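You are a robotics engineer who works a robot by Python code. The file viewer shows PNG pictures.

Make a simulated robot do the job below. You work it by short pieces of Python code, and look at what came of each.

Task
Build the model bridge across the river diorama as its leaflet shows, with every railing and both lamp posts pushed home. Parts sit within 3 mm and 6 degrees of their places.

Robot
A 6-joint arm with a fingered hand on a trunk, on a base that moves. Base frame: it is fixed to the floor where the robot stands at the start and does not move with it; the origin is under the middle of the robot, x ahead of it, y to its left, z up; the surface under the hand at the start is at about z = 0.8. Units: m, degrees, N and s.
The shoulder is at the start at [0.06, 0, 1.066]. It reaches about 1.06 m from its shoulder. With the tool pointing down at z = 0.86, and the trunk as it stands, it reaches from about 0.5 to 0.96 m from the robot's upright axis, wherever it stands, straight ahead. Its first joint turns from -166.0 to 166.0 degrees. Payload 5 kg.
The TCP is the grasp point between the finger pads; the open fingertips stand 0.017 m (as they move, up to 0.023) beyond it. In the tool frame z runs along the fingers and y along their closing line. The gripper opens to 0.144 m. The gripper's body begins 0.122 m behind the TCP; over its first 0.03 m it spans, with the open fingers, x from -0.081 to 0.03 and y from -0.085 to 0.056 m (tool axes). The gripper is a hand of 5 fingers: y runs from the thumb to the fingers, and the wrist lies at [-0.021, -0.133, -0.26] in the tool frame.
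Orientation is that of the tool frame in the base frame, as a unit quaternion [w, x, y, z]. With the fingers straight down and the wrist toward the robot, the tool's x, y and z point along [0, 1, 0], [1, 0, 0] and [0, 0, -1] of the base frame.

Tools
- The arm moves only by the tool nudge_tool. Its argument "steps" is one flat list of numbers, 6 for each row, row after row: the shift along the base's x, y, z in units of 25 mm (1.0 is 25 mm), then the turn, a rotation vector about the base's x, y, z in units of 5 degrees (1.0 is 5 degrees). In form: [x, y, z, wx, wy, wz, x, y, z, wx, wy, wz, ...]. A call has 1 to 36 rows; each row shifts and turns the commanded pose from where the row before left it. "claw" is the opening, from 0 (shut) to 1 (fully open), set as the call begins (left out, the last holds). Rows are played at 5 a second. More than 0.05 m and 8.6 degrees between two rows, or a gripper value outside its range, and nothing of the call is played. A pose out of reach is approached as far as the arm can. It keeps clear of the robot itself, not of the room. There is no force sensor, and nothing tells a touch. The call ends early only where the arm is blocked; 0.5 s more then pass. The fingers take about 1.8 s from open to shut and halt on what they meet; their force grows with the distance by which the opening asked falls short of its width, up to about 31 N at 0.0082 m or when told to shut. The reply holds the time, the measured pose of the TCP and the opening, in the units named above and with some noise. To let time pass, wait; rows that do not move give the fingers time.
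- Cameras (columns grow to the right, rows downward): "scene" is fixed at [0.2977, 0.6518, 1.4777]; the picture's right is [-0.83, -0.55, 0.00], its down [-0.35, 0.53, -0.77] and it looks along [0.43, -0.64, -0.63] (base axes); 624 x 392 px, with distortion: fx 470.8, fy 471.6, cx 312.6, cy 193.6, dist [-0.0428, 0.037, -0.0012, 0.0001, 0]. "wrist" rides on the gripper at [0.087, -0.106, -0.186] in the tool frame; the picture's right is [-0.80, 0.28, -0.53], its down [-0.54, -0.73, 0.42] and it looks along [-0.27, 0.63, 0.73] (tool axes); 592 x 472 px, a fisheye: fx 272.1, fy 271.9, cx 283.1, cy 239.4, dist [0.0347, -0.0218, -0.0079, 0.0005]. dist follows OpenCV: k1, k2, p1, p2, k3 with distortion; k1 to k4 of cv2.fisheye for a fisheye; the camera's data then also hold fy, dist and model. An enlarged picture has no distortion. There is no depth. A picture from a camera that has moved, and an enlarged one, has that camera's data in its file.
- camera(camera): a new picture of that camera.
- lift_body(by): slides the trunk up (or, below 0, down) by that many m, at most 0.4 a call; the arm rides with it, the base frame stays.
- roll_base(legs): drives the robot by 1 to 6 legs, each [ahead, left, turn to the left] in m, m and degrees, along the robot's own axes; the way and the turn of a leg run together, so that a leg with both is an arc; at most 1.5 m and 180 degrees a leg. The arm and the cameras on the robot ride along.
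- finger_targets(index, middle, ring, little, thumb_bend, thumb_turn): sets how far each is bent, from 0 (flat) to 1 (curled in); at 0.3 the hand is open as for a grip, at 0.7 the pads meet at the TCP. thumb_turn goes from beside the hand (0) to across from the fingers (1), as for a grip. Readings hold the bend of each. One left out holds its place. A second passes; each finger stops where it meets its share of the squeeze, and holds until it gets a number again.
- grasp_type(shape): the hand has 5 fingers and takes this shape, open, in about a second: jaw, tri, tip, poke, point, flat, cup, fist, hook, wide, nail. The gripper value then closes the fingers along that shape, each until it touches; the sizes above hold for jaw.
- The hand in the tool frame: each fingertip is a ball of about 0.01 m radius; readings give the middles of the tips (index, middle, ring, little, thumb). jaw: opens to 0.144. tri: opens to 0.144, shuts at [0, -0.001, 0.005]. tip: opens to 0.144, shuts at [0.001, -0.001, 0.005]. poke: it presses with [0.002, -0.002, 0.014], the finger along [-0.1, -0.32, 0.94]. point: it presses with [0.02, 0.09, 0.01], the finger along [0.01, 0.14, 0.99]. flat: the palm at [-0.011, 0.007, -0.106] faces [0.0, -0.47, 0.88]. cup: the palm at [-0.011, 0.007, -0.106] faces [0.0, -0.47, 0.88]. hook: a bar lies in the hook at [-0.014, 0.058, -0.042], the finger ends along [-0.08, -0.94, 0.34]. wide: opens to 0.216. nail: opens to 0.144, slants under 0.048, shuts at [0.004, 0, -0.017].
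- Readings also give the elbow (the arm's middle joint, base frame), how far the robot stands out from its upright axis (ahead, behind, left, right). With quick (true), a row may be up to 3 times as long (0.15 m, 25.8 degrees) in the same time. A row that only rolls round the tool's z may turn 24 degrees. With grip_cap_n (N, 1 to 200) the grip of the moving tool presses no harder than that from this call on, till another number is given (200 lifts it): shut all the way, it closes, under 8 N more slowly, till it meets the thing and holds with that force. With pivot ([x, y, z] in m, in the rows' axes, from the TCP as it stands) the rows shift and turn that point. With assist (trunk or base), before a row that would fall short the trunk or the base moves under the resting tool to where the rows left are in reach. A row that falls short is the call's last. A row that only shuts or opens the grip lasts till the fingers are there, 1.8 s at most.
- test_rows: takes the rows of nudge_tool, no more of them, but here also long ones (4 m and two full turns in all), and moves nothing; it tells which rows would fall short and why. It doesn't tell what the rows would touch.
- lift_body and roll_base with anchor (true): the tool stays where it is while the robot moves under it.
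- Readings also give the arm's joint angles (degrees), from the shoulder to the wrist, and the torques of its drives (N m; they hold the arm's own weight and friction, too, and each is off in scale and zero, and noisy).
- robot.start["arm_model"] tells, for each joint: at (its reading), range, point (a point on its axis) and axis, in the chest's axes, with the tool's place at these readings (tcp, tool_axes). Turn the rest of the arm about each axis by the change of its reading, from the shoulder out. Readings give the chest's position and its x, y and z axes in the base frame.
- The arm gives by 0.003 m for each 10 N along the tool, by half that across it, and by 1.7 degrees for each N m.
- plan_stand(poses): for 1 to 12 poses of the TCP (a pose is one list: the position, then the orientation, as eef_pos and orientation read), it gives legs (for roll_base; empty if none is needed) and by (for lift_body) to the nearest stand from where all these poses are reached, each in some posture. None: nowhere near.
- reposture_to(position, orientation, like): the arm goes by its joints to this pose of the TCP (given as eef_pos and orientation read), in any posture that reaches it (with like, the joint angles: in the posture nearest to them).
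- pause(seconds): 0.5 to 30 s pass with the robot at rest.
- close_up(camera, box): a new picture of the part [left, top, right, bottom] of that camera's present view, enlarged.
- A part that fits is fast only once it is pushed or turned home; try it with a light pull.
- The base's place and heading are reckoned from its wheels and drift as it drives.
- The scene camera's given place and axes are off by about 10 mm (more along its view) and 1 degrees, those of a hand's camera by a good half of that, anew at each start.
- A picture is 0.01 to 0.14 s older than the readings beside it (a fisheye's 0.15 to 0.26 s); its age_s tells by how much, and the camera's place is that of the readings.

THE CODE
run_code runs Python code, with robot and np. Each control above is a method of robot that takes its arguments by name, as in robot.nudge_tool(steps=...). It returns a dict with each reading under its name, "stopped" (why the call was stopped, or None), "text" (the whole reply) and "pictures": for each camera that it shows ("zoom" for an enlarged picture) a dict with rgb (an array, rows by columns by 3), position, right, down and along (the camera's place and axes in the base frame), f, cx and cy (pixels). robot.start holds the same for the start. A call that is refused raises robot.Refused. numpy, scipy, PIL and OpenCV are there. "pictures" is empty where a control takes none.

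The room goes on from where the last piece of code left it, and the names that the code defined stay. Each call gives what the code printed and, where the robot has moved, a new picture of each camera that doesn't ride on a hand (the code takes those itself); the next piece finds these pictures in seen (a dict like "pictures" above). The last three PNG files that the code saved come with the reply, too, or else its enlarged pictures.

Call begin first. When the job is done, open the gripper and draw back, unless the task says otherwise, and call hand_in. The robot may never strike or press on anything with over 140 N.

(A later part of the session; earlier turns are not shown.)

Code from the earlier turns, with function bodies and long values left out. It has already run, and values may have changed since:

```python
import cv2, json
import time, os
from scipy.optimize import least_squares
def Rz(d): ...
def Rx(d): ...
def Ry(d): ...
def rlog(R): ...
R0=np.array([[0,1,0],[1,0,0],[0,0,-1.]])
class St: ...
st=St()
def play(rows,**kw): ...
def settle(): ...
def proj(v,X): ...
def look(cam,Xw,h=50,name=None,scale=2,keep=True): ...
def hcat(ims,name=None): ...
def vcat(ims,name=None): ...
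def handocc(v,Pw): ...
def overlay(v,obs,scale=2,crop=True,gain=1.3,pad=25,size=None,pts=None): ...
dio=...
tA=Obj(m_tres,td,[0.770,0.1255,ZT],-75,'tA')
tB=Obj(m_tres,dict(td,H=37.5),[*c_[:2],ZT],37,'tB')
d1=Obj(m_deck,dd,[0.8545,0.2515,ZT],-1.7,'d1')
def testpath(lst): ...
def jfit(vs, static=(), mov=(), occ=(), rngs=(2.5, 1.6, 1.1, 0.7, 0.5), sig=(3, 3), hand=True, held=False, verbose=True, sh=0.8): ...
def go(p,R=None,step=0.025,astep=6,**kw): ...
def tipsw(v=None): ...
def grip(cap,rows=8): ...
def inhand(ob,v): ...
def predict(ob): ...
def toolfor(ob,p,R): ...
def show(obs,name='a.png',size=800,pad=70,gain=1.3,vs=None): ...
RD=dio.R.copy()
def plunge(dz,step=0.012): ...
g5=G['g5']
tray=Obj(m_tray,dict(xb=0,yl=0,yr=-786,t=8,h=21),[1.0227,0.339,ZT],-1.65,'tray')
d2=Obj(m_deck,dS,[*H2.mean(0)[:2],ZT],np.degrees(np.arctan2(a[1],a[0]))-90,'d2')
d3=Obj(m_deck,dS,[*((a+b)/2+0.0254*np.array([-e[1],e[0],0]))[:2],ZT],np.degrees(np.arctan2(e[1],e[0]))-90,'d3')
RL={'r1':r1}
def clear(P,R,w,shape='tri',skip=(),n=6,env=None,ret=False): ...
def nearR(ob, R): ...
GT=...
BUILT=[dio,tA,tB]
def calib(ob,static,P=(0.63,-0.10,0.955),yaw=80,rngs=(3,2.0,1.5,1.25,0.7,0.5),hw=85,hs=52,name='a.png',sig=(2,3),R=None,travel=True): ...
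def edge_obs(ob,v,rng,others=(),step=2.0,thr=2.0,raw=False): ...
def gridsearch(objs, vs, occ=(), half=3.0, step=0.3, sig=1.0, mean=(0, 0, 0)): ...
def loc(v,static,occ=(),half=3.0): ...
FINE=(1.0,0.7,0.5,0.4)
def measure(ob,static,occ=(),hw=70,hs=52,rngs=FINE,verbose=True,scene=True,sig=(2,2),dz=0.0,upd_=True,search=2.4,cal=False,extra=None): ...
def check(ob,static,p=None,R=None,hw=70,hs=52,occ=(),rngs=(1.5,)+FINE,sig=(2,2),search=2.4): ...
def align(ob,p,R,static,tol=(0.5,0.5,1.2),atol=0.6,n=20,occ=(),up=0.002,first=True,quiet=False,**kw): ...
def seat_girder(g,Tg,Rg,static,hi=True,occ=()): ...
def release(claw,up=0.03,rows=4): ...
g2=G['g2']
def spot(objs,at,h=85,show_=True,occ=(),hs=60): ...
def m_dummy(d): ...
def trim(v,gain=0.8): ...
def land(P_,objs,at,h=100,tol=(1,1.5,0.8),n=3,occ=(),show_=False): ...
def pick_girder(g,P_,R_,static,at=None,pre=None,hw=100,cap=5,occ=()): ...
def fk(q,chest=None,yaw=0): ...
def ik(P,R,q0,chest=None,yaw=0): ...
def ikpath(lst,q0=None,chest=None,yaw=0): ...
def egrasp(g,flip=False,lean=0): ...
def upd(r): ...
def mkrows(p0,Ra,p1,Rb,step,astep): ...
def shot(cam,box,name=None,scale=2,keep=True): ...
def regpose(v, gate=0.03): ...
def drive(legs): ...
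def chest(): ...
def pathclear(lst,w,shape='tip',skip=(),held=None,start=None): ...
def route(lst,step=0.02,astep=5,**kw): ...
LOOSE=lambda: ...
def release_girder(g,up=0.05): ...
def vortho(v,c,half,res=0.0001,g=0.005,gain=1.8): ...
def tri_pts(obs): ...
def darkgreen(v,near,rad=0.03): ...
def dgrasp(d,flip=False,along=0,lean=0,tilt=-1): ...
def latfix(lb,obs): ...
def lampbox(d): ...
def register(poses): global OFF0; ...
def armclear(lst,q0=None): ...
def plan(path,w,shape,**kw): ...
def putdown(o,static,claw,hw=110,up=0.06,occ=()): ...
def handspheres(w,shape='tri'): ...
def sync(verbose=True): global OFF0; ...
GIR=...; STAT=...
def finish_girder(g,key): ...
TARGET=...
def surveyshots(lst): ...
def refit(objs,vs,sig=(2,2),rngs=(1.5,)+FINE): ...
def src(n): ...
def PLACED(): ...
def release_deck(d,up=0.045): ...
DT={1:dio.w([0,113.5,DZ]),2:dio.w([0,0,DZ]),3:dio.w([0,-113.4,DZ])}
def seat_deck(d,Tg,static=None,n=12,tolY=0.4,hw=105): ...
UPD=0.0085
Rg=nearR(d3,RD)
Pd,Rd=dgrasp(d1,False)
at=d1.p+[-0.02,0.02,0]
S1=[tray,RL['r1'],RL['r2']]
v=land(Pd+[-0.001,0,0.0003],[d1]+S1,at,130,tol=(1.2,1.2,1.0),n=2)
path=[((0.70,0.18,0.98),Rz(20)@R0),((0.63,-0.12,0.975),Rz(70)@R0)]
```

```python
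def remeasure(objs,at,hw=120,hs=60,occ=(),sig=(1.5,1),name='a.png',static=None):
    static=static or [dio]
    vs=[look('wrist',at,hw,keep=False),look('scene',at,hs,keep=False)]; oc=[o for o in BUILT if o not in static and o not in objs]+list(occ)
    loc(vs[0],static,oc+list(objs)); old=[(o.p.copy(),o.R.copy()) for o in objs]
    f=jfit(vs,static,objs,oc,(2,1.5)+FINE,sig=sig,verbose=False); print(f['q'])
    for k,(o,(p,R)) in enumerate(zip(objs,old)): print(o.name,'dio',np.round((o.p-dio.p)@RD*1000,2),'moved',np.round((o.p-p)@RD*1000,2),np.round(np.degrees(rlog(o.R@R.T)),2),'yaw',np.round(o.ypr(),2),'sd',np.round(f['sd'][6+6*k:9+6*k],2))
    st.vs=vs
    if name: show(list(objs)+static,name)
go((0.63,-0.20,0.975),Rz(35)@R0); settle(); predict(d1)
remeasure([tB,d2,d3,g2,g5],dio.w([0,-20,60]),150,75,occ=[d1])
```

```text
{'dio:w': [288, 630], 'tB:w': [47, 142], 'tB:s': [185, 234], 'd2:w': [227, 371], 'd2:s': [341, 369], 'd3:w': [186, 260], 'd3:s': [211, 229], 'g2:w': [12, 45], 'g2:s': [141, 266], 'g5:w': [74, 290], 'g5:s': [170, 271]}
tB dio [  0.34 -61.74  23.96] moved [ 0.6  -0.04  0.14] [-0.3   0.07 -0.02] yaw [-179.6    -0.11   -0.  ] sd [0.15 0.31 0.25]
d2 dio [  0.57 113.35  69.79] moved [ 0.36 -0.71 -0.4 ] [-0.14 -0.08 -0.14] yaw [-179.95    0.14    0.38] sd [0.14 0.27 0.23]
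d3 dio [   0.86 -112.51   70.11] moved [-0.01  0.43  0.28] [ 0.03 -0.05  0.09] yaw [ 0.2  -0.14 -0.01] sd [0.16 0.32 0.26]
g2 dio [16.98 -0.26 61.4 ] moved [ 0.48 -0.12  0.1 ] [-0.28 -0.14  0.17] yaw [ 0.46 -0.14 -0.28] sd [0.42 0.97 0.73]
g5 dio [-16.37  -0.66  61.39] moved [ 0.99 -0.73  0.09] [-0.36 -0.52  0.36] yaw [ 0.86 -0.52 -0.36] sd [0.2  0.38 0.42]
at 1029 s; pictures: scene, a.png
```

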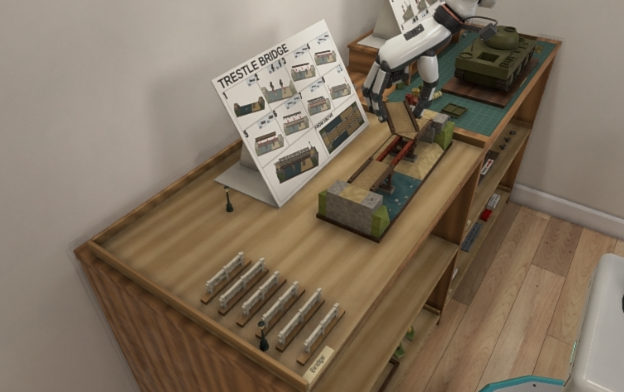

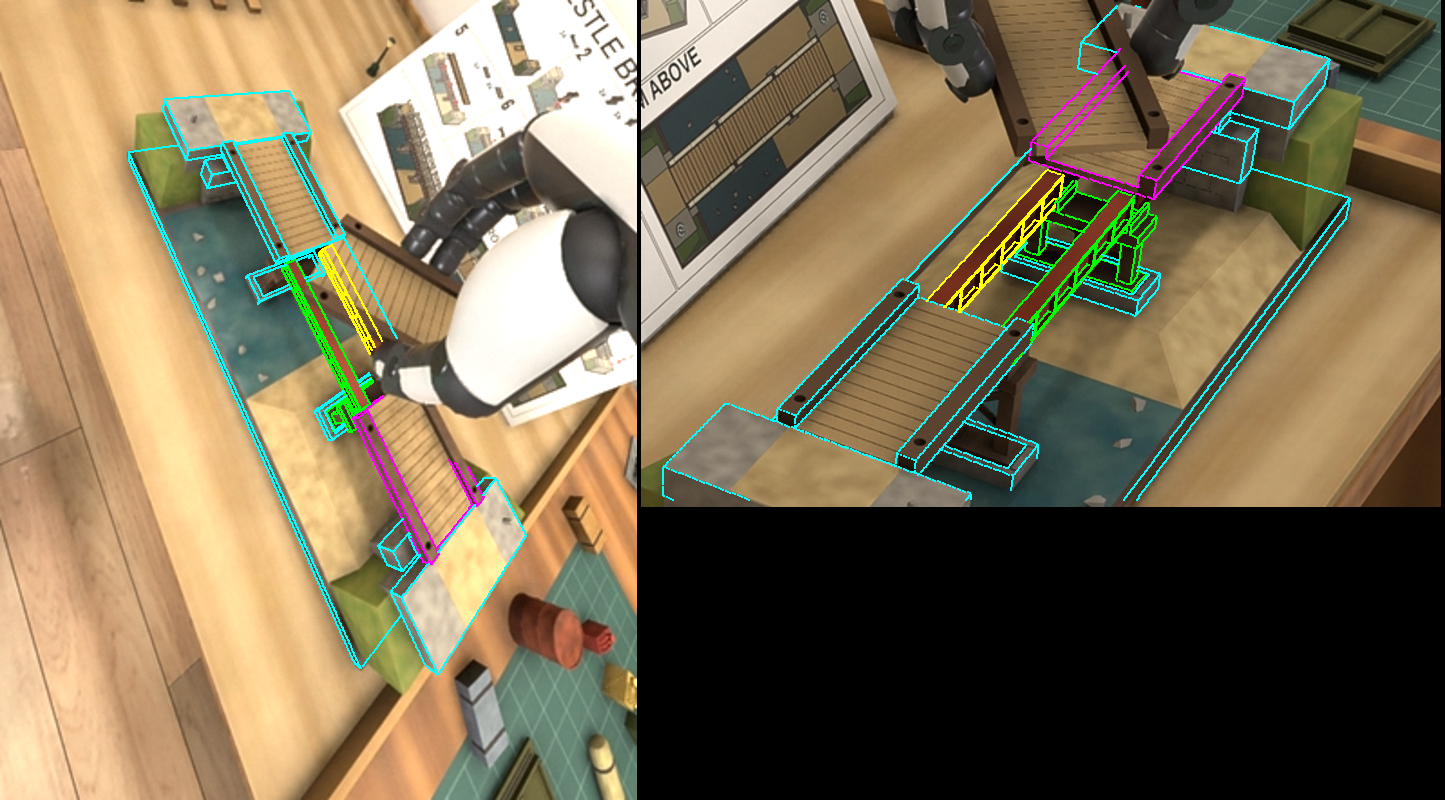

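```python
d2.p=dio.w([0.4,113.7,70.0]); d2.R=Rz(-179.88); d3.p=dio.w([0.86,-112.7,70.0]); d3.R=Rz(0.15)
for g in (g2,g5): g.R=Rz(g.ypr()[0])
DT[2]=dio.w([0.1,0.5,70.0]); UPD=0.0125
ok=seat_deck(d1,DT[2],static=[dio,d2,d3,tA],tolY=0.35,hw=125); show([d1,d2,d3,dio],size=800,pad=20)
```

```text
[(15.0, 'thumb', 'g5'), (15.4, 'index', 'g2'), (37.5, 'middle', 'tB')]
hand [(40.5, 'held', 'd2'), (10.5, 'held', 'd2')]
arm [((327, 'leaflet'), 0.0, [26, 13, 111, 29, 29, -62]), ((319, 'leaflet'), 0.0, [26, 15, 112, 36, 26, -68])]
every row is in reach
0 err [-0.63 -0.54  0.86] ang [-0.33  0.49 -0.02] hp [ 0.5 -1.7 19.6] [[177, 306], [279, 292], [17, 20], [110, 150], [254, 312], [349, 365]]
1 err [0.71 0.59 0.99] ang [-0.03  0.25 -0.05] hp [ 0.7 -1.7 19.8] [[217, 318], [270, 292], [34, 36], [92, 149], [249, 304], [343, 369]]
2 err [1.16 0.45 0.87] ang [-0.05  0.24 -0.04] hp [ 0.5 -1.7 19.7] [[221, 319], [273, 291], [37, 39], [93, 148], [241, 304], [354, 371]]
3 err [-0.49 -0.43  1.12] ang [-0.48  0.13  0.92] hp [ 0.3 -2.  19.5] [[194, 307], [277, 291], [19, 21], [107, 150], [236, 312], [349, 368]]
4 err [-0.4  -0.47  1.02] ang [-0.07 -0.55 -0.55] hp [ 0.3 -2.2 19.5] [[191, 306], [274, 283], [14, 18], [97, 150], [235, 308], [338, 364]]
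5 err [ 0.46 -0.29 -0.62] ang [ 0.52 -0.54  0.3 ] hp [ 0.6 -2.1 19.7] [[187, 306], [281, 285], [16, 20], [108, 149], [235, 311], [340, 368]]
hand [ 0.55  2.62 -0.19] sd [0.08 0.08 0.14] {'dio:w': [198, 291], 'd2:w': [286, 292], 'd3:w': [17, 19], 'tA:w': [99, 140], 'd1:w': [256, 315], 'd1:s': [314, 337]}
   d1 p=[ 627.59 -190.42  878.21] yaw,ry,rx=[-0.21 -0.43  0.2 ] sd [0.12 0.11 0.2  0.1  0.16 0.08]
seat [ 0.04 -0.11  0.21] [ 0.2  -0.43 -0.53] [ 0.5056 -1.7128 19.8912] 0.0536 tau [ 0.09  0.19 -0.19  0.23 -0.05  0.05 -0.05]
at 1042 s; pictures: scene, a.png
```

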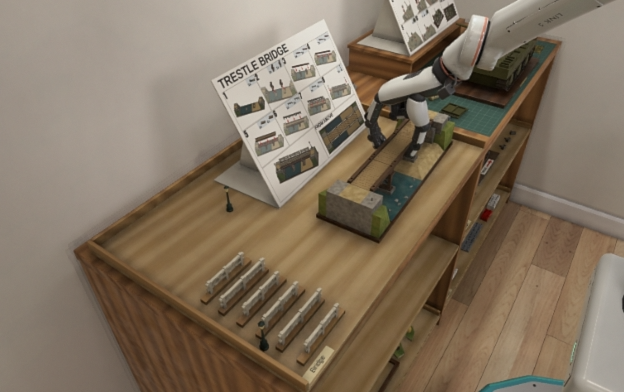

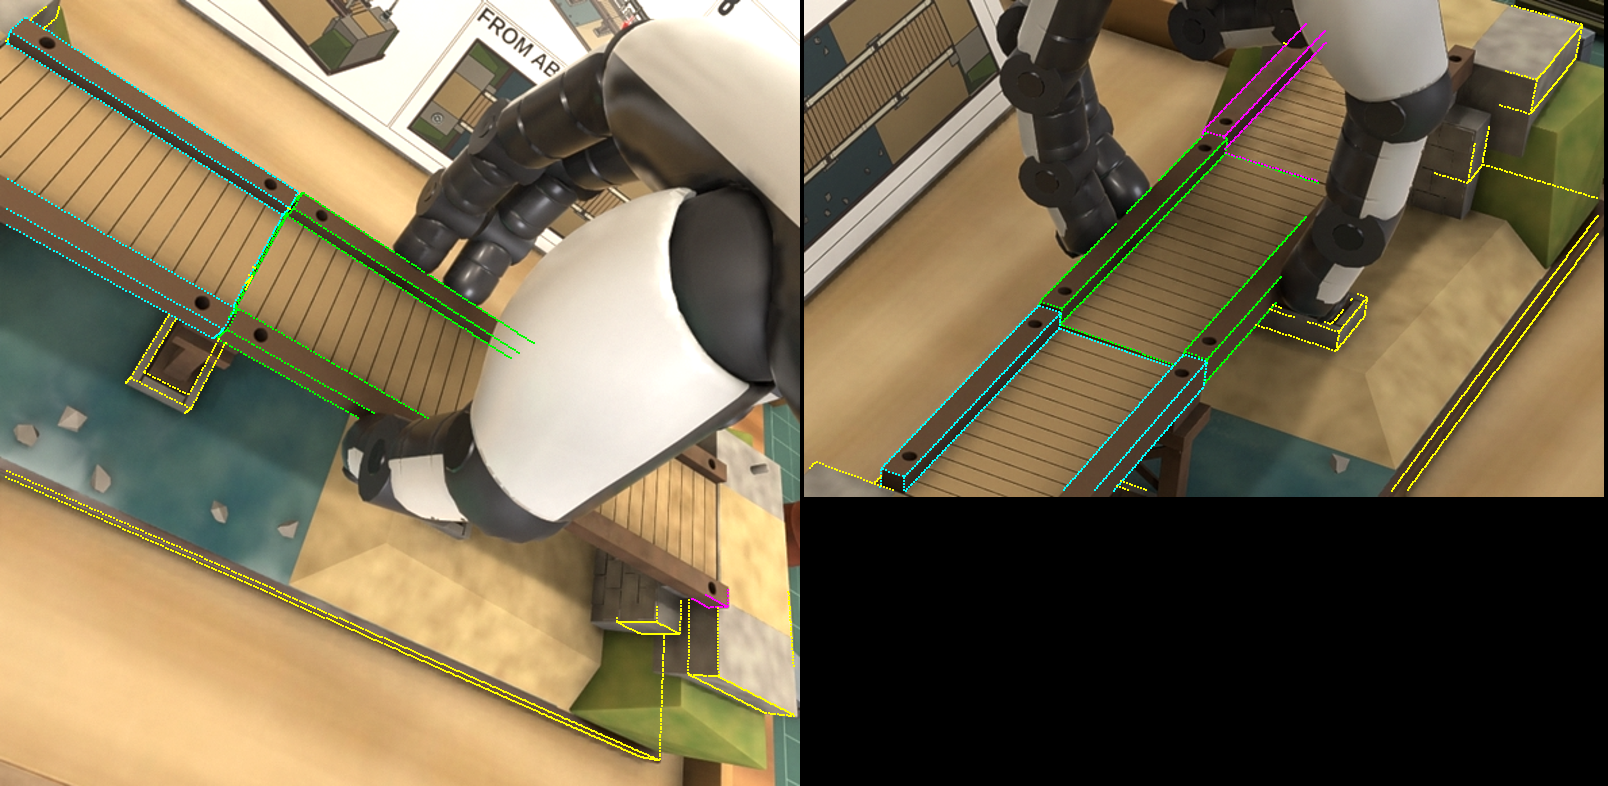

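```python
release_deck(d1,0.06); BUILT.append(d1)
go(st.tp+[0,0,0.02]); upd(robot.grasp_type(shape='tip')); play([[0]*6]*6,claw=0.11); sync()
lst=[((0.64,-0.12,0.96),Rz(-25)@R0,[(0,130,80,95),(0,20,80,95)]),
     ((0.65,-0.06,0.96),Rz(55)@R0,[(0,130,80,95),(0,20,80,95)]),
     ((0.66,-0.22,0.96),Rz(70)@R0,[(0,0,80,95),(0,-130,80,95)]),
     ((0.70,-0.34,0.96),Rz(65)@R0,[(0,-140,80,95),(0,-40,80,95)]),
     ((0.68,-0.42,0.96),Rz(0)@R0,[(0,-140,80,95),(0,-30,80,95)]),
     ((0.66,-0.28,0.96),Rz(-35)@R0,[(0,-100,80,95),(0,20,80,95)])]
print(pathclear([(a,b) for a,b,c in lst],0.016,'tip'),armclear([(a,b) for a,b,c in lst]))
SV=surveyshots(lst)
SS=[look('scene',dio.w([0,y,85]),52,keep=False) for y in (150,50,-50,-150)]
for d,k in ((d2,1),(d1,2),(d3,3)): TARGET[d.name]=(dio.w([0,(113.5,0,-113.5)[k-1],70.1]),RD)
refit([d2,d1,d3],SV+SS)
TARGET['g4']=(GT[('near',1)],RD)
```

```text
sync: cmd - my target [-0.6 -0.2 -0.6]
[(47.2, 'nailI', 'd1'), (47.5, 'nailI', 'd1'), (47.3, 'nailI', 'd1'), (48.6, 'nailI', 'd1'), (46.0, 'nailT', 'diox'), (47.5, 'nailT', 'diox')] [((328, 'leaflet'), 0.0, [11, 9, 114, -29, 26, 26]), ((270, 'leaflet'), 0.0, [19, 24, 93, 23, 70, -114]), ((241, 'leaflet'), 0.0, [32, 43, 62, 5, 101, -140]), ((227, 'leaflet'), 8.0, [38, 72, 12, -7, 125, -141]), ((237, 'leaflet'), 44.1, [42, 76, 2, -9, 105, -75]), ((188, 'leaflet'), 108.9, [25, 74, 2, -48, 122, -35])]
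skip (0.7, -0.34, 0.96)
d2 off [0.41 0.06 0.01] deg [ 0.15 -0.13  0.15] sd [0.03 0.04 0.06] [[2211, 3029]] 10
d1 off [ 0.3  -0.12 -0.32] deg [ 0.1  -0.09 -0.47] sd [0.02 0.04 0.05] [[3179, 4023]] 12
d3 off [ 0.96  0.55 -0.51] deg [-0.33  0.04 -0.33] sd [0.03 0.05 0.06] [[2146, 2504]] 9
at 1068 s; pictures: scene, 1702_zoom.png, 1703_zoom.png, 1704_zoom.png
```

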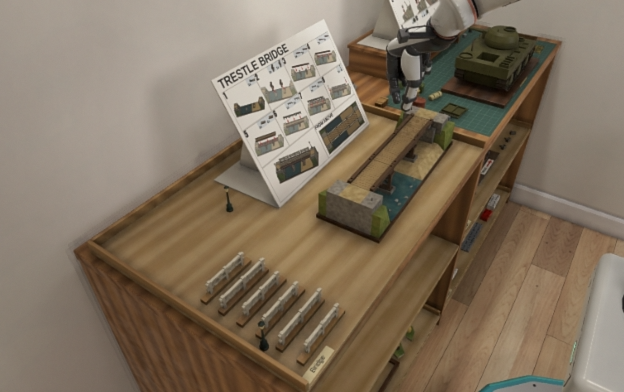

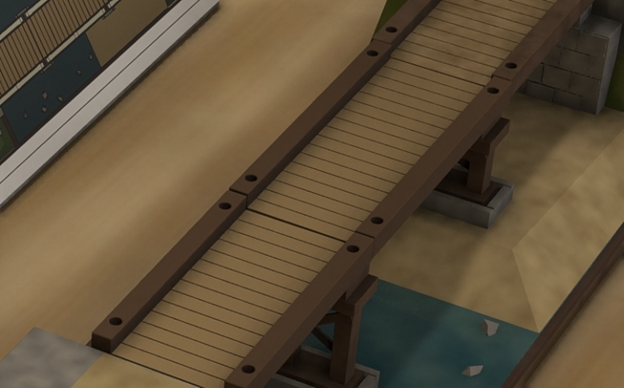

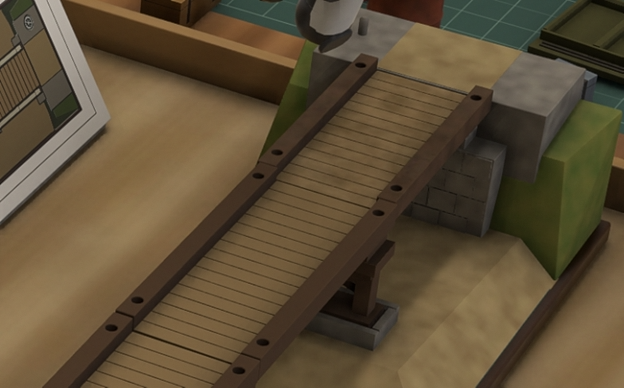

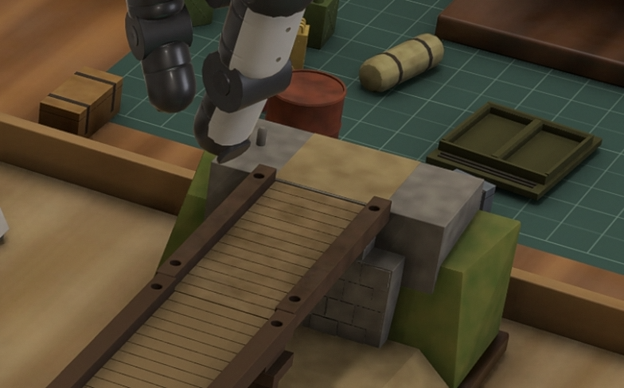

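```python
def orthoL(v,o,c,half,res=0.08):
    a=np.arange(-half,half+1e-6,res); X=np.stack(list(np.meshgrid(a,a,indexing='xy'))+[np.zeros((len(a),len(a)))],-1)+np.array(c)
    uv=proj(v,o.w(X.reshape(-1,3))).reshape(len(a),len(a),2).astype(np.float32); H,W=v['rgb'].shape[:2]
    if uv.min()<2 or uv[...,0].max()>W-3 or uv[...,1].max()>H-3: return None,a
    return cv2.remap(v['rgb'],uv[...,0],uv[...,1],cv2.INTER_CUBIC),a
def hole(v,o,c):
    if v['cam']=='wrist' and handocc(v,o.w(np.array([c],float))).any(): return None
    im,a=orthoL(v,o,c,3.5)
    if im is None: return None
    g=cv2.GaussianBlur(im.astype(np.float32).sum(2),(0,0),1.5); th=np.radians(np.arange(0,360,10)); cen=np.zeros(2)
    for it in range(3):
        r=np.arange(1.4,3.2,0.04); X=cen[0]+np.cos(th)[:,None]*r; Y=cen[1]+np.sin(th)[:,None]*r
        p=cv2.remap(g,((X+3.5)/0.08).astype(np.float32),((Y+3.5)/0.08).astype(np.float32),cv2.INTER_LINEAR,borderMode=cv2.BORDER_REPLICATE); dp=p[:,4:]-p[:,:-4]; j=dp.argmax(1); rr=r[2:-2][j]; w=np.clip(dp.max(1),0,8)
        s=least_squares(lambda x:(x[0]*np.cos(th)+x[1]*np.sin(th)+x[2]-rr)*w/8,[0,0,2.3],loss='cauchy',f_scale=0.08); cen=cen+s.x[:2]
    return np.r_[cen,s.x[2]*2,np.median(abs(s.fun))]
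for d,hy in ((d2,41.05),(d1,51.55),(d3,41.05)):
    for sx in (1,-1):
        for sy in (1,-1):
            h=[hole(v,d,(sx*25.35,sy*hy,15.64)) for v in SV+SS]; h=np.array([x for x in h if x is not None and x[3]<0.07])
            print(d.name,sx,sy,len(h),np.round(np.median(h,0),2),np.round(h[:,:2].std(0),2))
ims=[]
for c in ((-40,190.5,84),(40,-190.5,84)):
    row=[]
    for v in SV+SS:
        uv=proj(v,dio.w(np.array([c],float)))[0]; H,W=v['rgb'].shape[:2]
        if 25<uv[0]<W-25 and 25<uv[1]<H-25 and not (v['cam']=='wrist' and handocc(v,dio.w(np.array([c],float))).any()): row.append(vortho(v,dio.w(c),(0.009,0.011),0.00005,0.002,))
    print(len(row)); ims.append(hcat(row,'b.png'))
vcat(ims,'a.png'); os.remove('b.png')
```

```text
d2 1 1 9 [-0.04 -0.1   4.48  0.03] [0.28 0.34]
d2 1 -1 6 [-0.   -0.17  4.53  0.02] [0.27 0.09]
d2 -1 1 10 [-0.04 -0.06  4.47  0.03] [0.22 0.72]
d2 -1 -1 6 [-0.03 -0.17  4.52  0.03] [0.18 0.15]
d1 1 1 10 [0.05 0.19 4.46 0.03] [0.21 0.65]
d1 1 -1 10 [0.04 0.08 4.43 0.04] [0.07 0.47]
d1 -1 1 10 [0.04 0.06 4.47 0.04] [0.27 0.62]
d1 -1 -1 9 [ 0.07 -0.13  4.49  0.03] [0.13 0.39]
d3 1 1 10 [ 0.03 -0.54  4.44  0.03] [0.12 0.48]
d3 1 -1 5 [-0.05 -0.06  4.42  0.03] [0.07 0.08]
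d3 -1 1 9 [-0.02 -0.68  4.45  0.03] [0.12 0.44]
d3 -1 -1 5 [ 0.01 -0.19  4.49  0.04] [0.11 0.06]
3
3
at 1068 s; pictures: a.png
```

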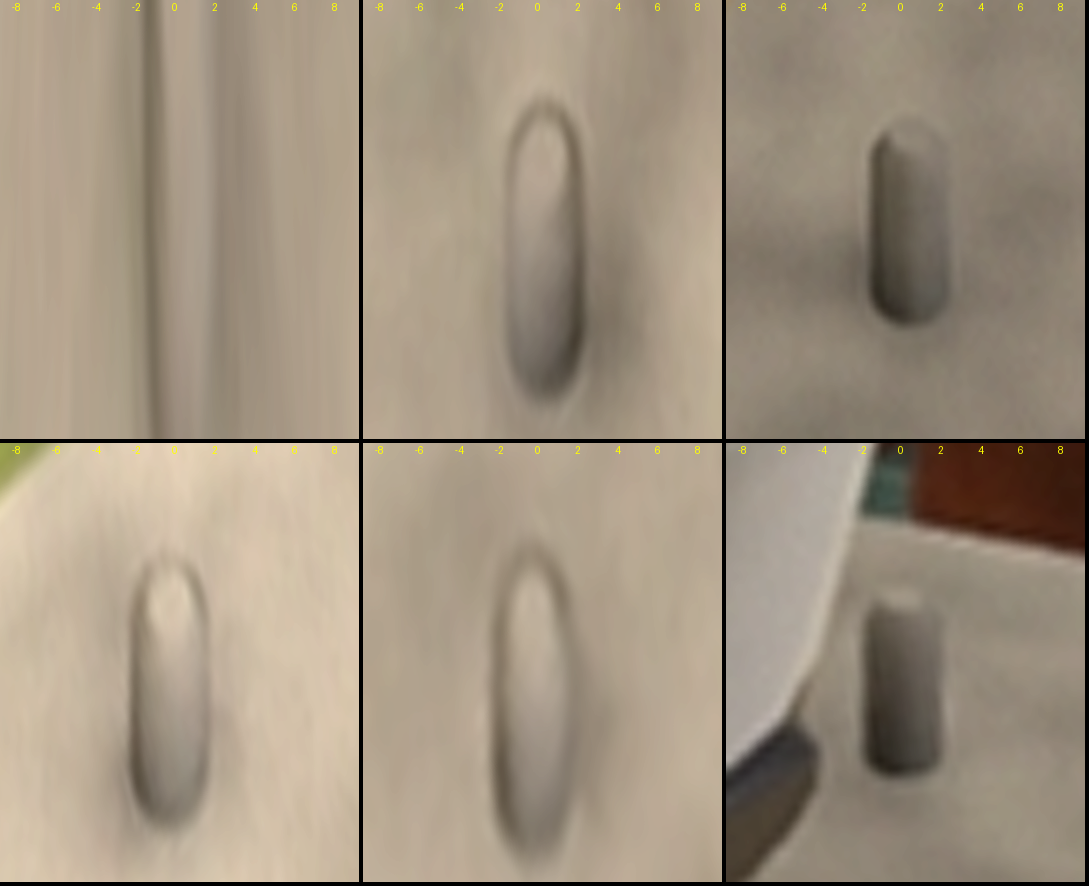

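```python
for d in (d1,d2,d3): d.R=Rz(d.ypr()[0])
go((0.66,-0.05,1.0),Rz(5)@R0); upd(robot.grasp_type(shape='tri')); play([[0]*6]*6,claw=0.035); settle(); print(st.w,st.tips[[0,1,4]].tolist())
play([[0]*6]*4,claw=0.10); settle(); print(st.w,st.tips[[0,1,4]].tolist()); sync()
def rgrasp(r,h=19.4,tilt=-3,lean=0,along=0):
    R=r.R@Rx(lean)@Ry(tilt)@R0; return r.w([0,along,h])-R@[0,-0.001,0.005],R
for n in ('r1','r2','r3','r4','r5','r6'):
    P_,R_=rgrasp(RL[n]); print(n,clear(P_,R_,0.0144,'tri',skip=[RL[n]],n=3),testpath([(P_+[0,0,0.1],R_),(P_,R_)])[:60].split('\n')[0],armclear([(P_+[0,0,0.1],R_),(P_,R_)])[-1])
```

```text
0.0055 [[0.0124, 0.0126, 0.0049], [-0.0114, 0.013, 0.0061], [0.0002, -0.0148, 0.003]]
0.0143 [[0.0121, 0.0169, 0.0043], [-0.0128, 0.0176, 0.0058], [-0.0005, -0.0189, 0.0039]]
sync: cmd - my target [ 0.4 -0.5 -0.4]
r1 [(0.9, 'thumb', 'r2'), (15.4, 'nailT', 'table'), (37.3, 'thumb', 'r3')] every row is in reach ((257, 'leaflet'), 0.0, [-24, 38, 91, -56, 25, 62])
r2 [(-2.6, 'middle', 'r1'), (0.9, 'thumb', 'r3'), (15.5, 'nailT', 'table')] every row is in reach ((286, 'leaflet'), 0.0, [-26, 33, 100, -64, 24, 72])
r3 [(-2.6, 'middle', 'r2'), (0.9, 'thumb', 'r4'), (15.5, 'nailT', 'table')] every row is in reach ((317, 'leaflet'), 0.0, [-28, 28, 108, -72, 24, 82])
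r4 [(-2.7, 'middle', 'r3'), (0.9, 'thumb', 'r5'), (15.6, 'nailT', 'table')] every row is in reach ((348, 'leaflet'), 0.0, [-30, 23, 115, -79, 24, 91])
r5 [(-2.6, 'middle', 'r4'), (1.0, 'thumb', 'r6'), (15.7, 'nailT', 'table')] every row is in reach ((381, 'leaflet'), 0.0, [-33, 19, 121, -84, 26, 98])
r6 [(-2.7, 'middle', 'r5'), (15.7, 'nailT', 'table'), (33.0, 'middle', 'r4')] every row is in reach ((414, 'leaflet'), 0.0, [-37, 15, 127, -87, 28, 104])
at 1078 s; pictures: scene
```

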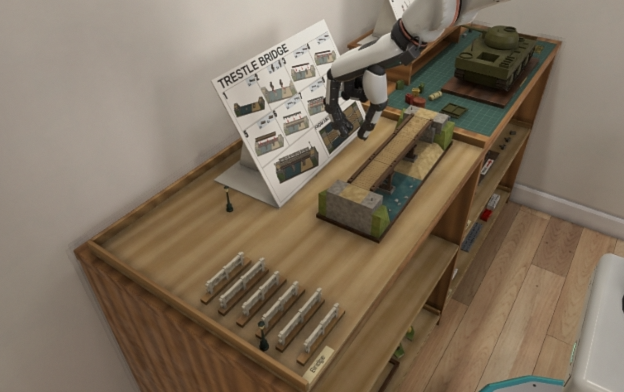

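```python
r1,r2,r3,r4,r5,r6=[RL['r%d'%i] for i in range(1,7)]
play([[0]*6]*4,claw=0.082); settle()
P_,R_=rgrasp(r1,h=19.6,tilt=-2.5); print(clear(P_,R_,0.0118,'tri',n=4))
path=[((0.72,0.22,0.98),Rz(0)@R0),(P_+[0,0,0.10],R_),(P_+[0,0,0.032],R_)]
if plan(path,0.0118,'tri'):
    route(path,step=0.025); settle(); print(st.w,st.tips[[0,1,4]].tolist())
    v=spot([r1,r2,r3,tray],r1.p+[-0.025,0.02,0.015],105,True,hs=50)
```

```text
[(1.9, 'thumb', 'r1'), (2.2, 'thumb', 'r2'), (15.8, 'nailT', 'table'), (38.6, 'thumb', 'r3')]
hand [(86.7, 'nailT', 'd2'), (78.9, 'nailT', 'r1'), (15.2, 'thumb', 'r1')]
arm [((295, 'leaflet'), 0.0, [-20, 23, 91, -33, 37, 26]), ((296, 'leaflet'), 0.0, [-24, 30, 88, -42, 35, 41]), ((268, 'leaflet'), 0.0, [-24, 35, 90, -49, 28, 53])]
every row is in reach
0.0102 [[0.0134, 0.0157, 0.0056], [-0.0114, 0.0159, 0.0057], [0.0004, -0.0172, 0.0032]]
landed [0.33 0.53 1.23] read [ 0.1 -0.2  0.7] sd [0.05 0.06 0.15] {'r1:w': [154, 173], 'r2:w': [341, 377], 'r3:w': [301, 335], 'tray:w': [189, 189]}
at 1087 s; pictures: scene, a.png
```

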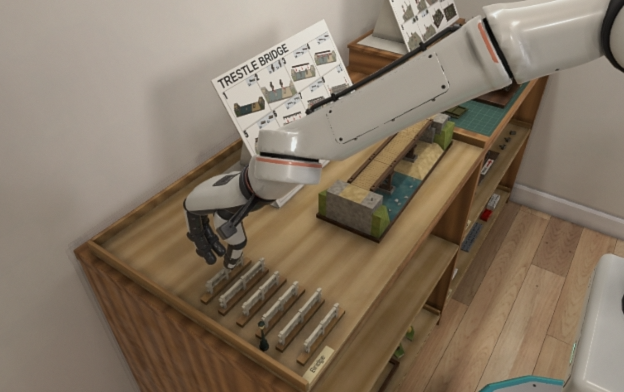

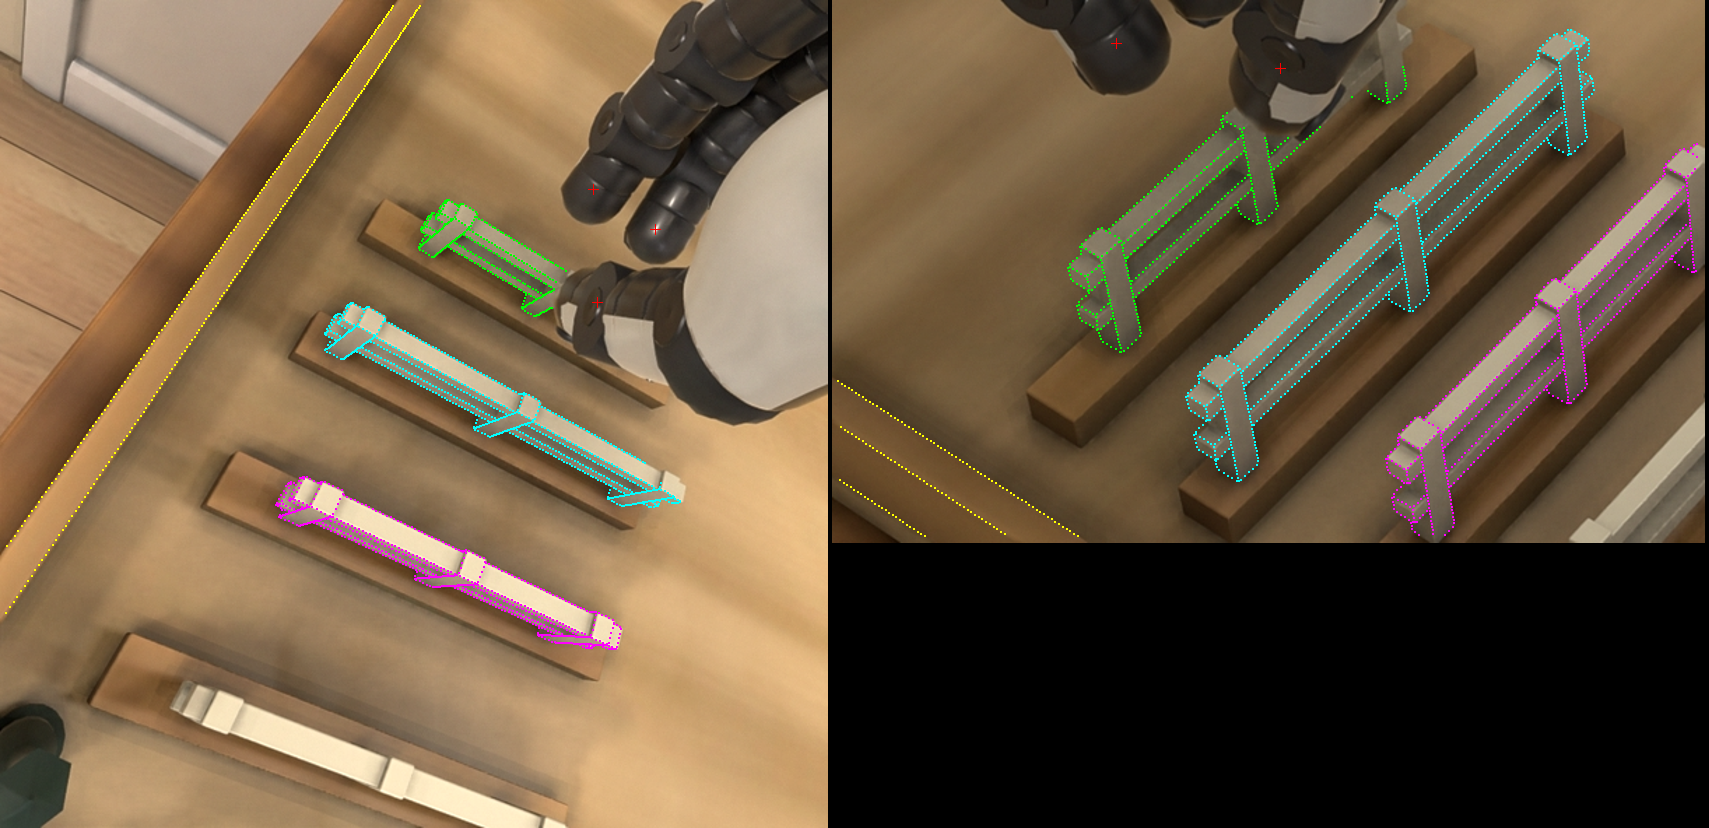

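```python
SR=[r1,r2,r3,tray]; at=r1.p+[-0.025,0.02,0.015]; trim(v,0.5)
go(P_+[0,0,0.017],step=0.008); settle(); v=spot(SR,at,105,False); trim(v,0.5); t0=st.tau.copy()
v=land(P_,SR,at,105,tol=(0.8,1.0,0.9),n=3); print(st.tau-t0,st.tips[[0,1,4]].tolist()); print(np.round((tipsw(v)[[0,1,4]]-r1.p)@r1.R*1000,1))
s=look('scene',r1.p+[-0.015,0,0.025],36,keep=False); hcat([overlay(v,[r1,r2],size=800,pad=20),overlay(s,[],crop=False,scale=1.5,gain=1.7)],'a.png')
```

```text
landed [-0.79 -0.37  0.54] read [-0.2 -0.5  1.2] sd [0.05 0.06 0.14] {'r1:w': [142, 161], 'r2:w': [311, 343], 'r3:w': [309, 335], 'tray:w': [170, 170]}
landed [ 1.   -0.08 -1.12] read [-0.2  0.4 -1.6] sd [0.04 0.05 0.13] {'r1:w': [150, 177], 'r2:w': [242, 262], 'r3:w': [321, 335], 'tray:w': [146, 147]}
landed [-0.77 -0.23 -0.43] read [-1.5  0.1 -0.2] sd [0.04 0.05 0.13] {'r1:w': [162, 190], 'r2:w': [211, 233], 'r3:w': [313, 335], 'tray:w': [150, 150]}
[ 0.01 -0.38 -0.01  0.29  0.02  0.17  0.  ] [[0.0134, 0.0157, 0.0056], [-0.0114, 0.0159, 0.0057], [0.0004, -0.0172, 0.0032]]
[[ 16.   13.1  19.3]
 [ 16.1 -11.7  19.2]
 [-17.    0.2  20.3]]
at 1091 s; pictures: scene, a.png
```

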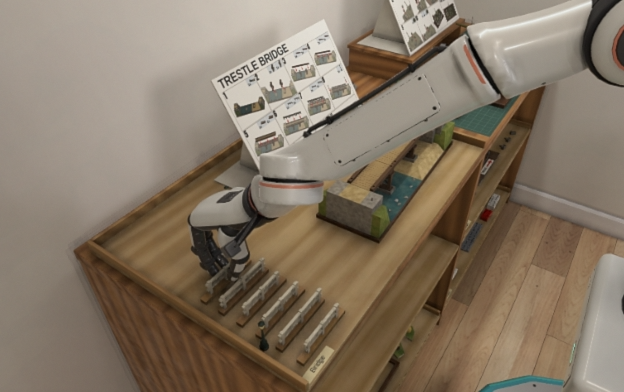

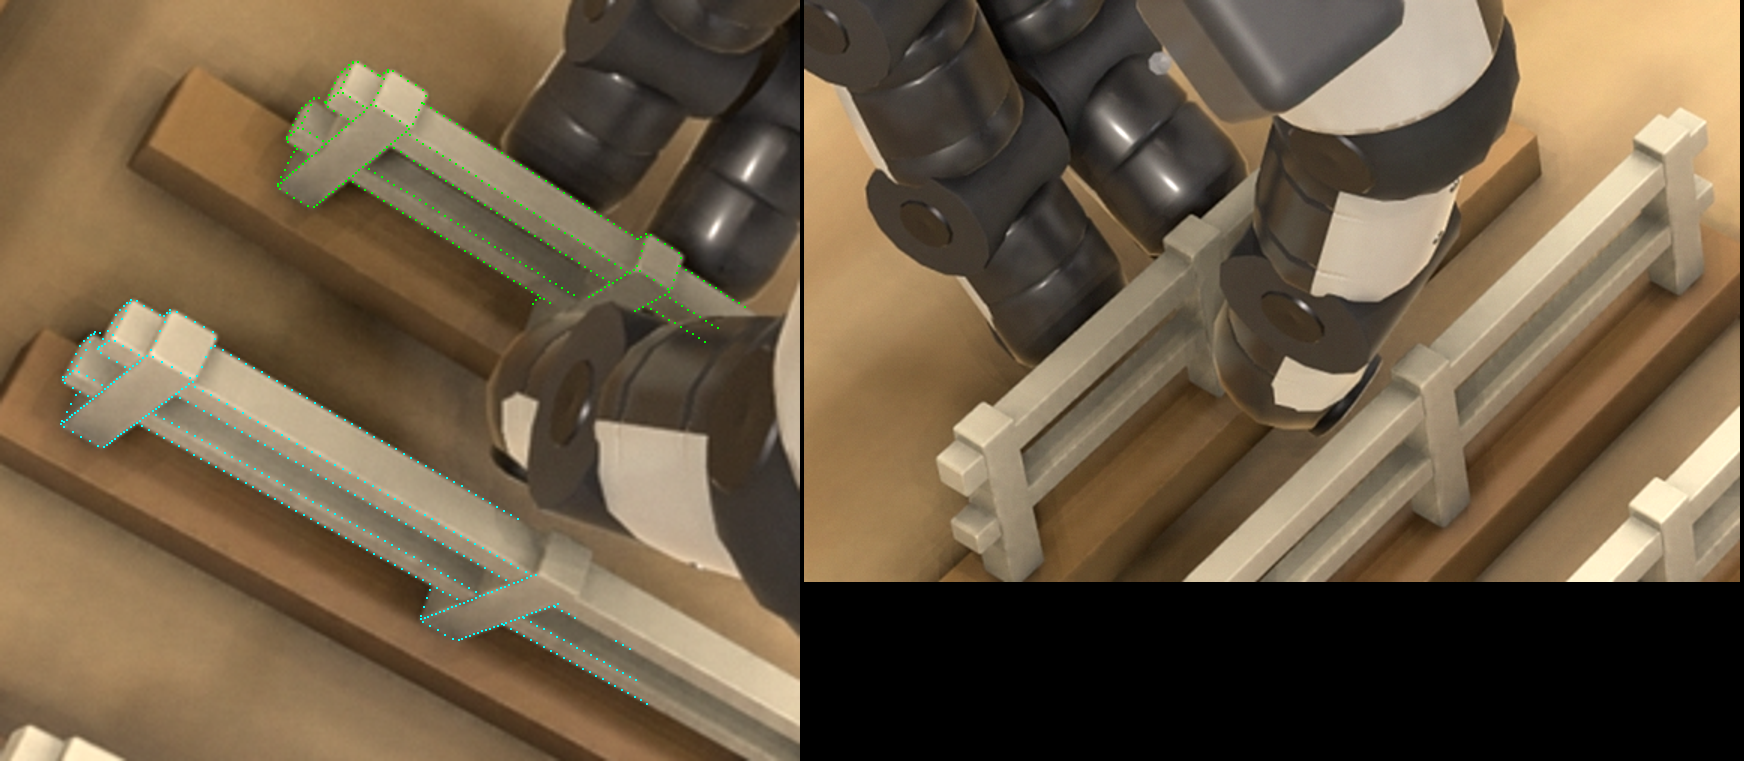

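```python
inhand(r1,v); P0r={n:(o.p.copy(),o.R.copy()) for n,o in RL.items()}
grip(10); SR=[r2,r3,tray]; measure(r1,SR,hw=105,hs=45,rngs=(1.5,)+FINE); print(r1.hp*1000,st.tau-t0)
go(st.tp+[0,0,0.004],step=0.002); settle(); print(st.tau-t0); measure(r1,SR,hw=105,hs=40,rngs=(1.5,)+FINE); print(r1.hp*1000)
hcat([overlay(st.vs[0],[r1,r2],size=800,pad=20),overlay(st.vs[1],[],crop=False,scale=1.5,gain=1.7)],'a.png')
```

```text
width 0.0002 tips [[0.0133, 0.0083, 0.006], [-0.0129, 0.0099, 0.0054], [0.0002, -0.0118, 0.0041]]
hand [1.79 0.05 0.12] sd [0.04 0.05 0.14] {'r2:w': [227, 256], 'r3:w': [316, 335], 'tray:w': [127, 134], 'r1:w': [139, 163], 'r1:s': [149, 175]}
   r1 p=[743.45 260.62 817.  ] yaw,ry,rx=[-1.61  1.64 -0.5 ] sd [0.39 0.22 0.58 0.4  0.39 0.34]
[-0.2204 -1.525  24.2061] [-0.49  0.03 -0.06  0.95  0.12  0.2  -0.03]
[ 0.13 -0.38 -0.01  0.44 -0.01  0.17 -0.02]
hand [ 0.32 -0.71 -0.97] sd [0.04 0.05 0.14] {'r2:w': [285, 303], 'r3:w': [317, 335], 'tray:w': [134, 136], 'r1:w': [147, 164], 'r1:s': [136, 168]}
   r1 p=[743.9  260.44 821.1 ] yaw,ry,rx=[-0.99  2.71 -1.01] sd [0.38 0.21 0.57 0.39 0.39 0.34]
[-0.2848 -1.9702 24.0372]
at 1095 s; pictures: scene, a.png
```

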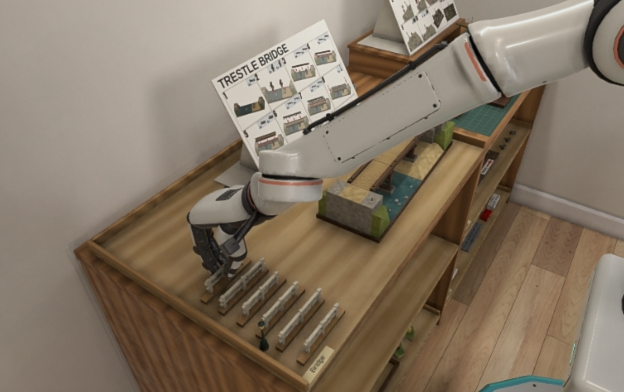

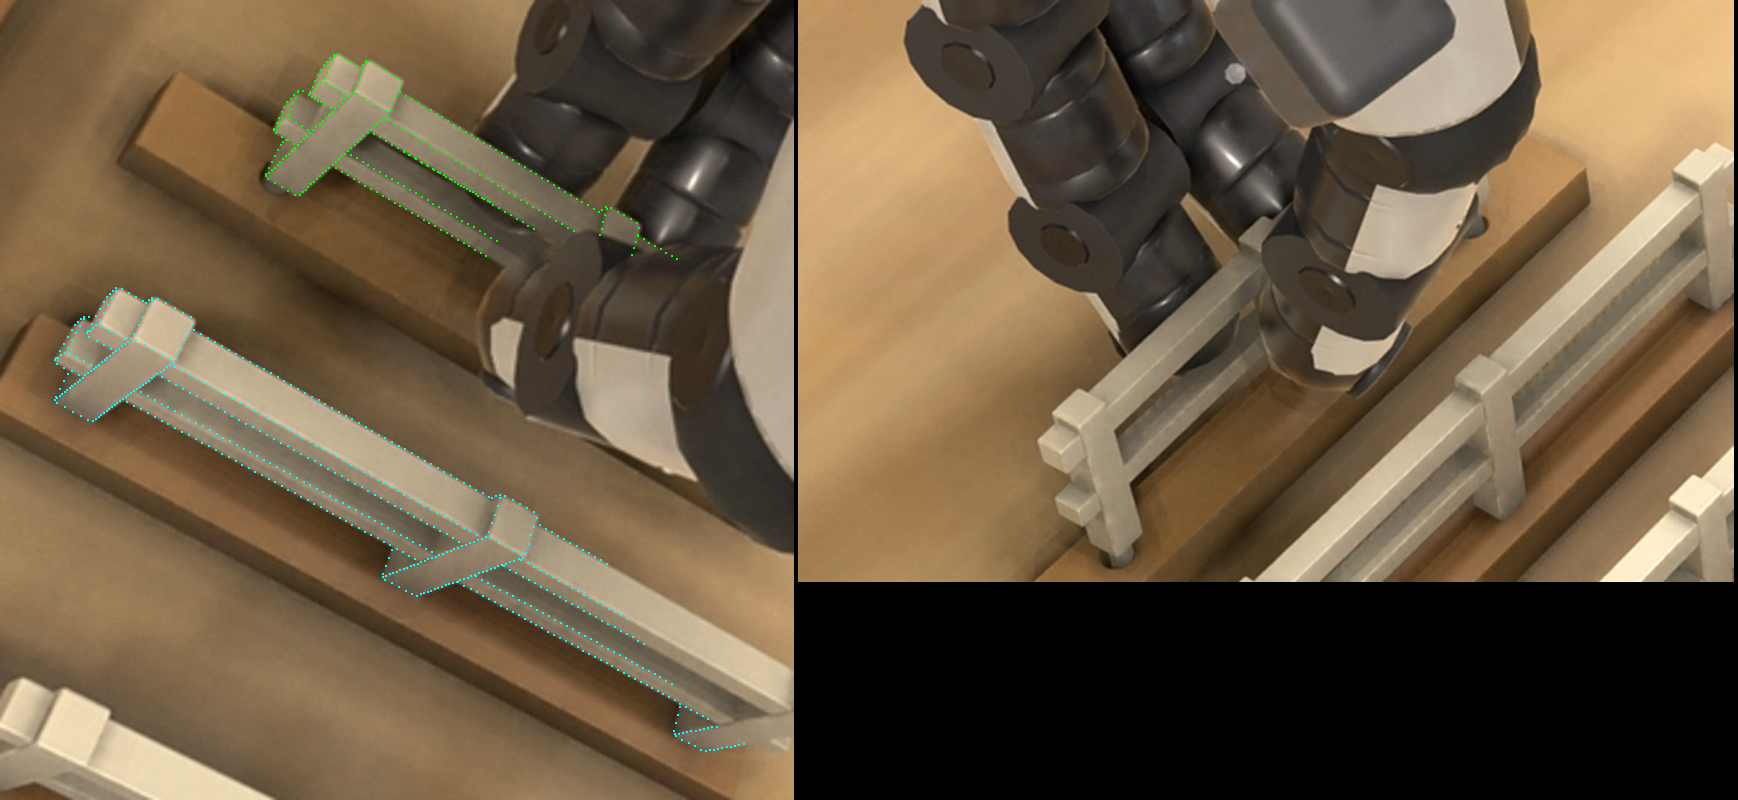

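```python
go(st.tp+[0,0,0.012],step=0.003); go(st.tp+[0,0,0.07],step=0.015)
path=[((0.68,0.16,0.98),Rz(30)@R0),((0.62,0.1,1.02),Rz(75)@R0)]
if plan(path,0.006,'tri',held=r1):
    route(path); settle(); measure(r1,[],hw=80,hs=44,rngs=(3,2,1.5)+FINE,sig=(2,4),dz=-0.005); print(r1.hp*1000,st.w)
    s=st.vs[1]; ims=[overlay(st.vs[0],[r1],size=600,pad=40),overlay(s,[r1],size=800,pad=40,gain=1.6)]
    pe=[]
    for sy in (1,-1):
        c=r1.w([0,sy*41.05,-3]); z=look('scene',c,36,keep=False); pe.append(vortho(z,c,(0.007,0.011),0.00004,0.001))
    hcat(ims,'a.png'); hcat(pe,'b.png'); print(r1.p)
```

```text
hand [(68.8, 'held', 'r2'), (117.5, 'held', 'dio')]
arm [((282, 'leaflet'), 0.0, [-8, 17, 100, 17, 36, -50]), ((289, 'leaflet'), 0.0, [4, 19, 92, 17, 80, -117])]
every row is in reach
hand [1.33 0.21 0.56] sd [0.34 0.71 0.64] {'r1:w': [144, 173], 'r1:s': [105, 126]}
   r1 p=[617.35  96.69 995.72] yaw,ry,rx=[77.55  5.94 -0.18] sd [0.24 0.3  0.56 0.38 0.26 0.24]
[-0.1695 -2.547  23.7809] 0.0003
[0.6174 0.0967 0.9957]
at 1104 s; pictures: scene, a.png, b.png
```

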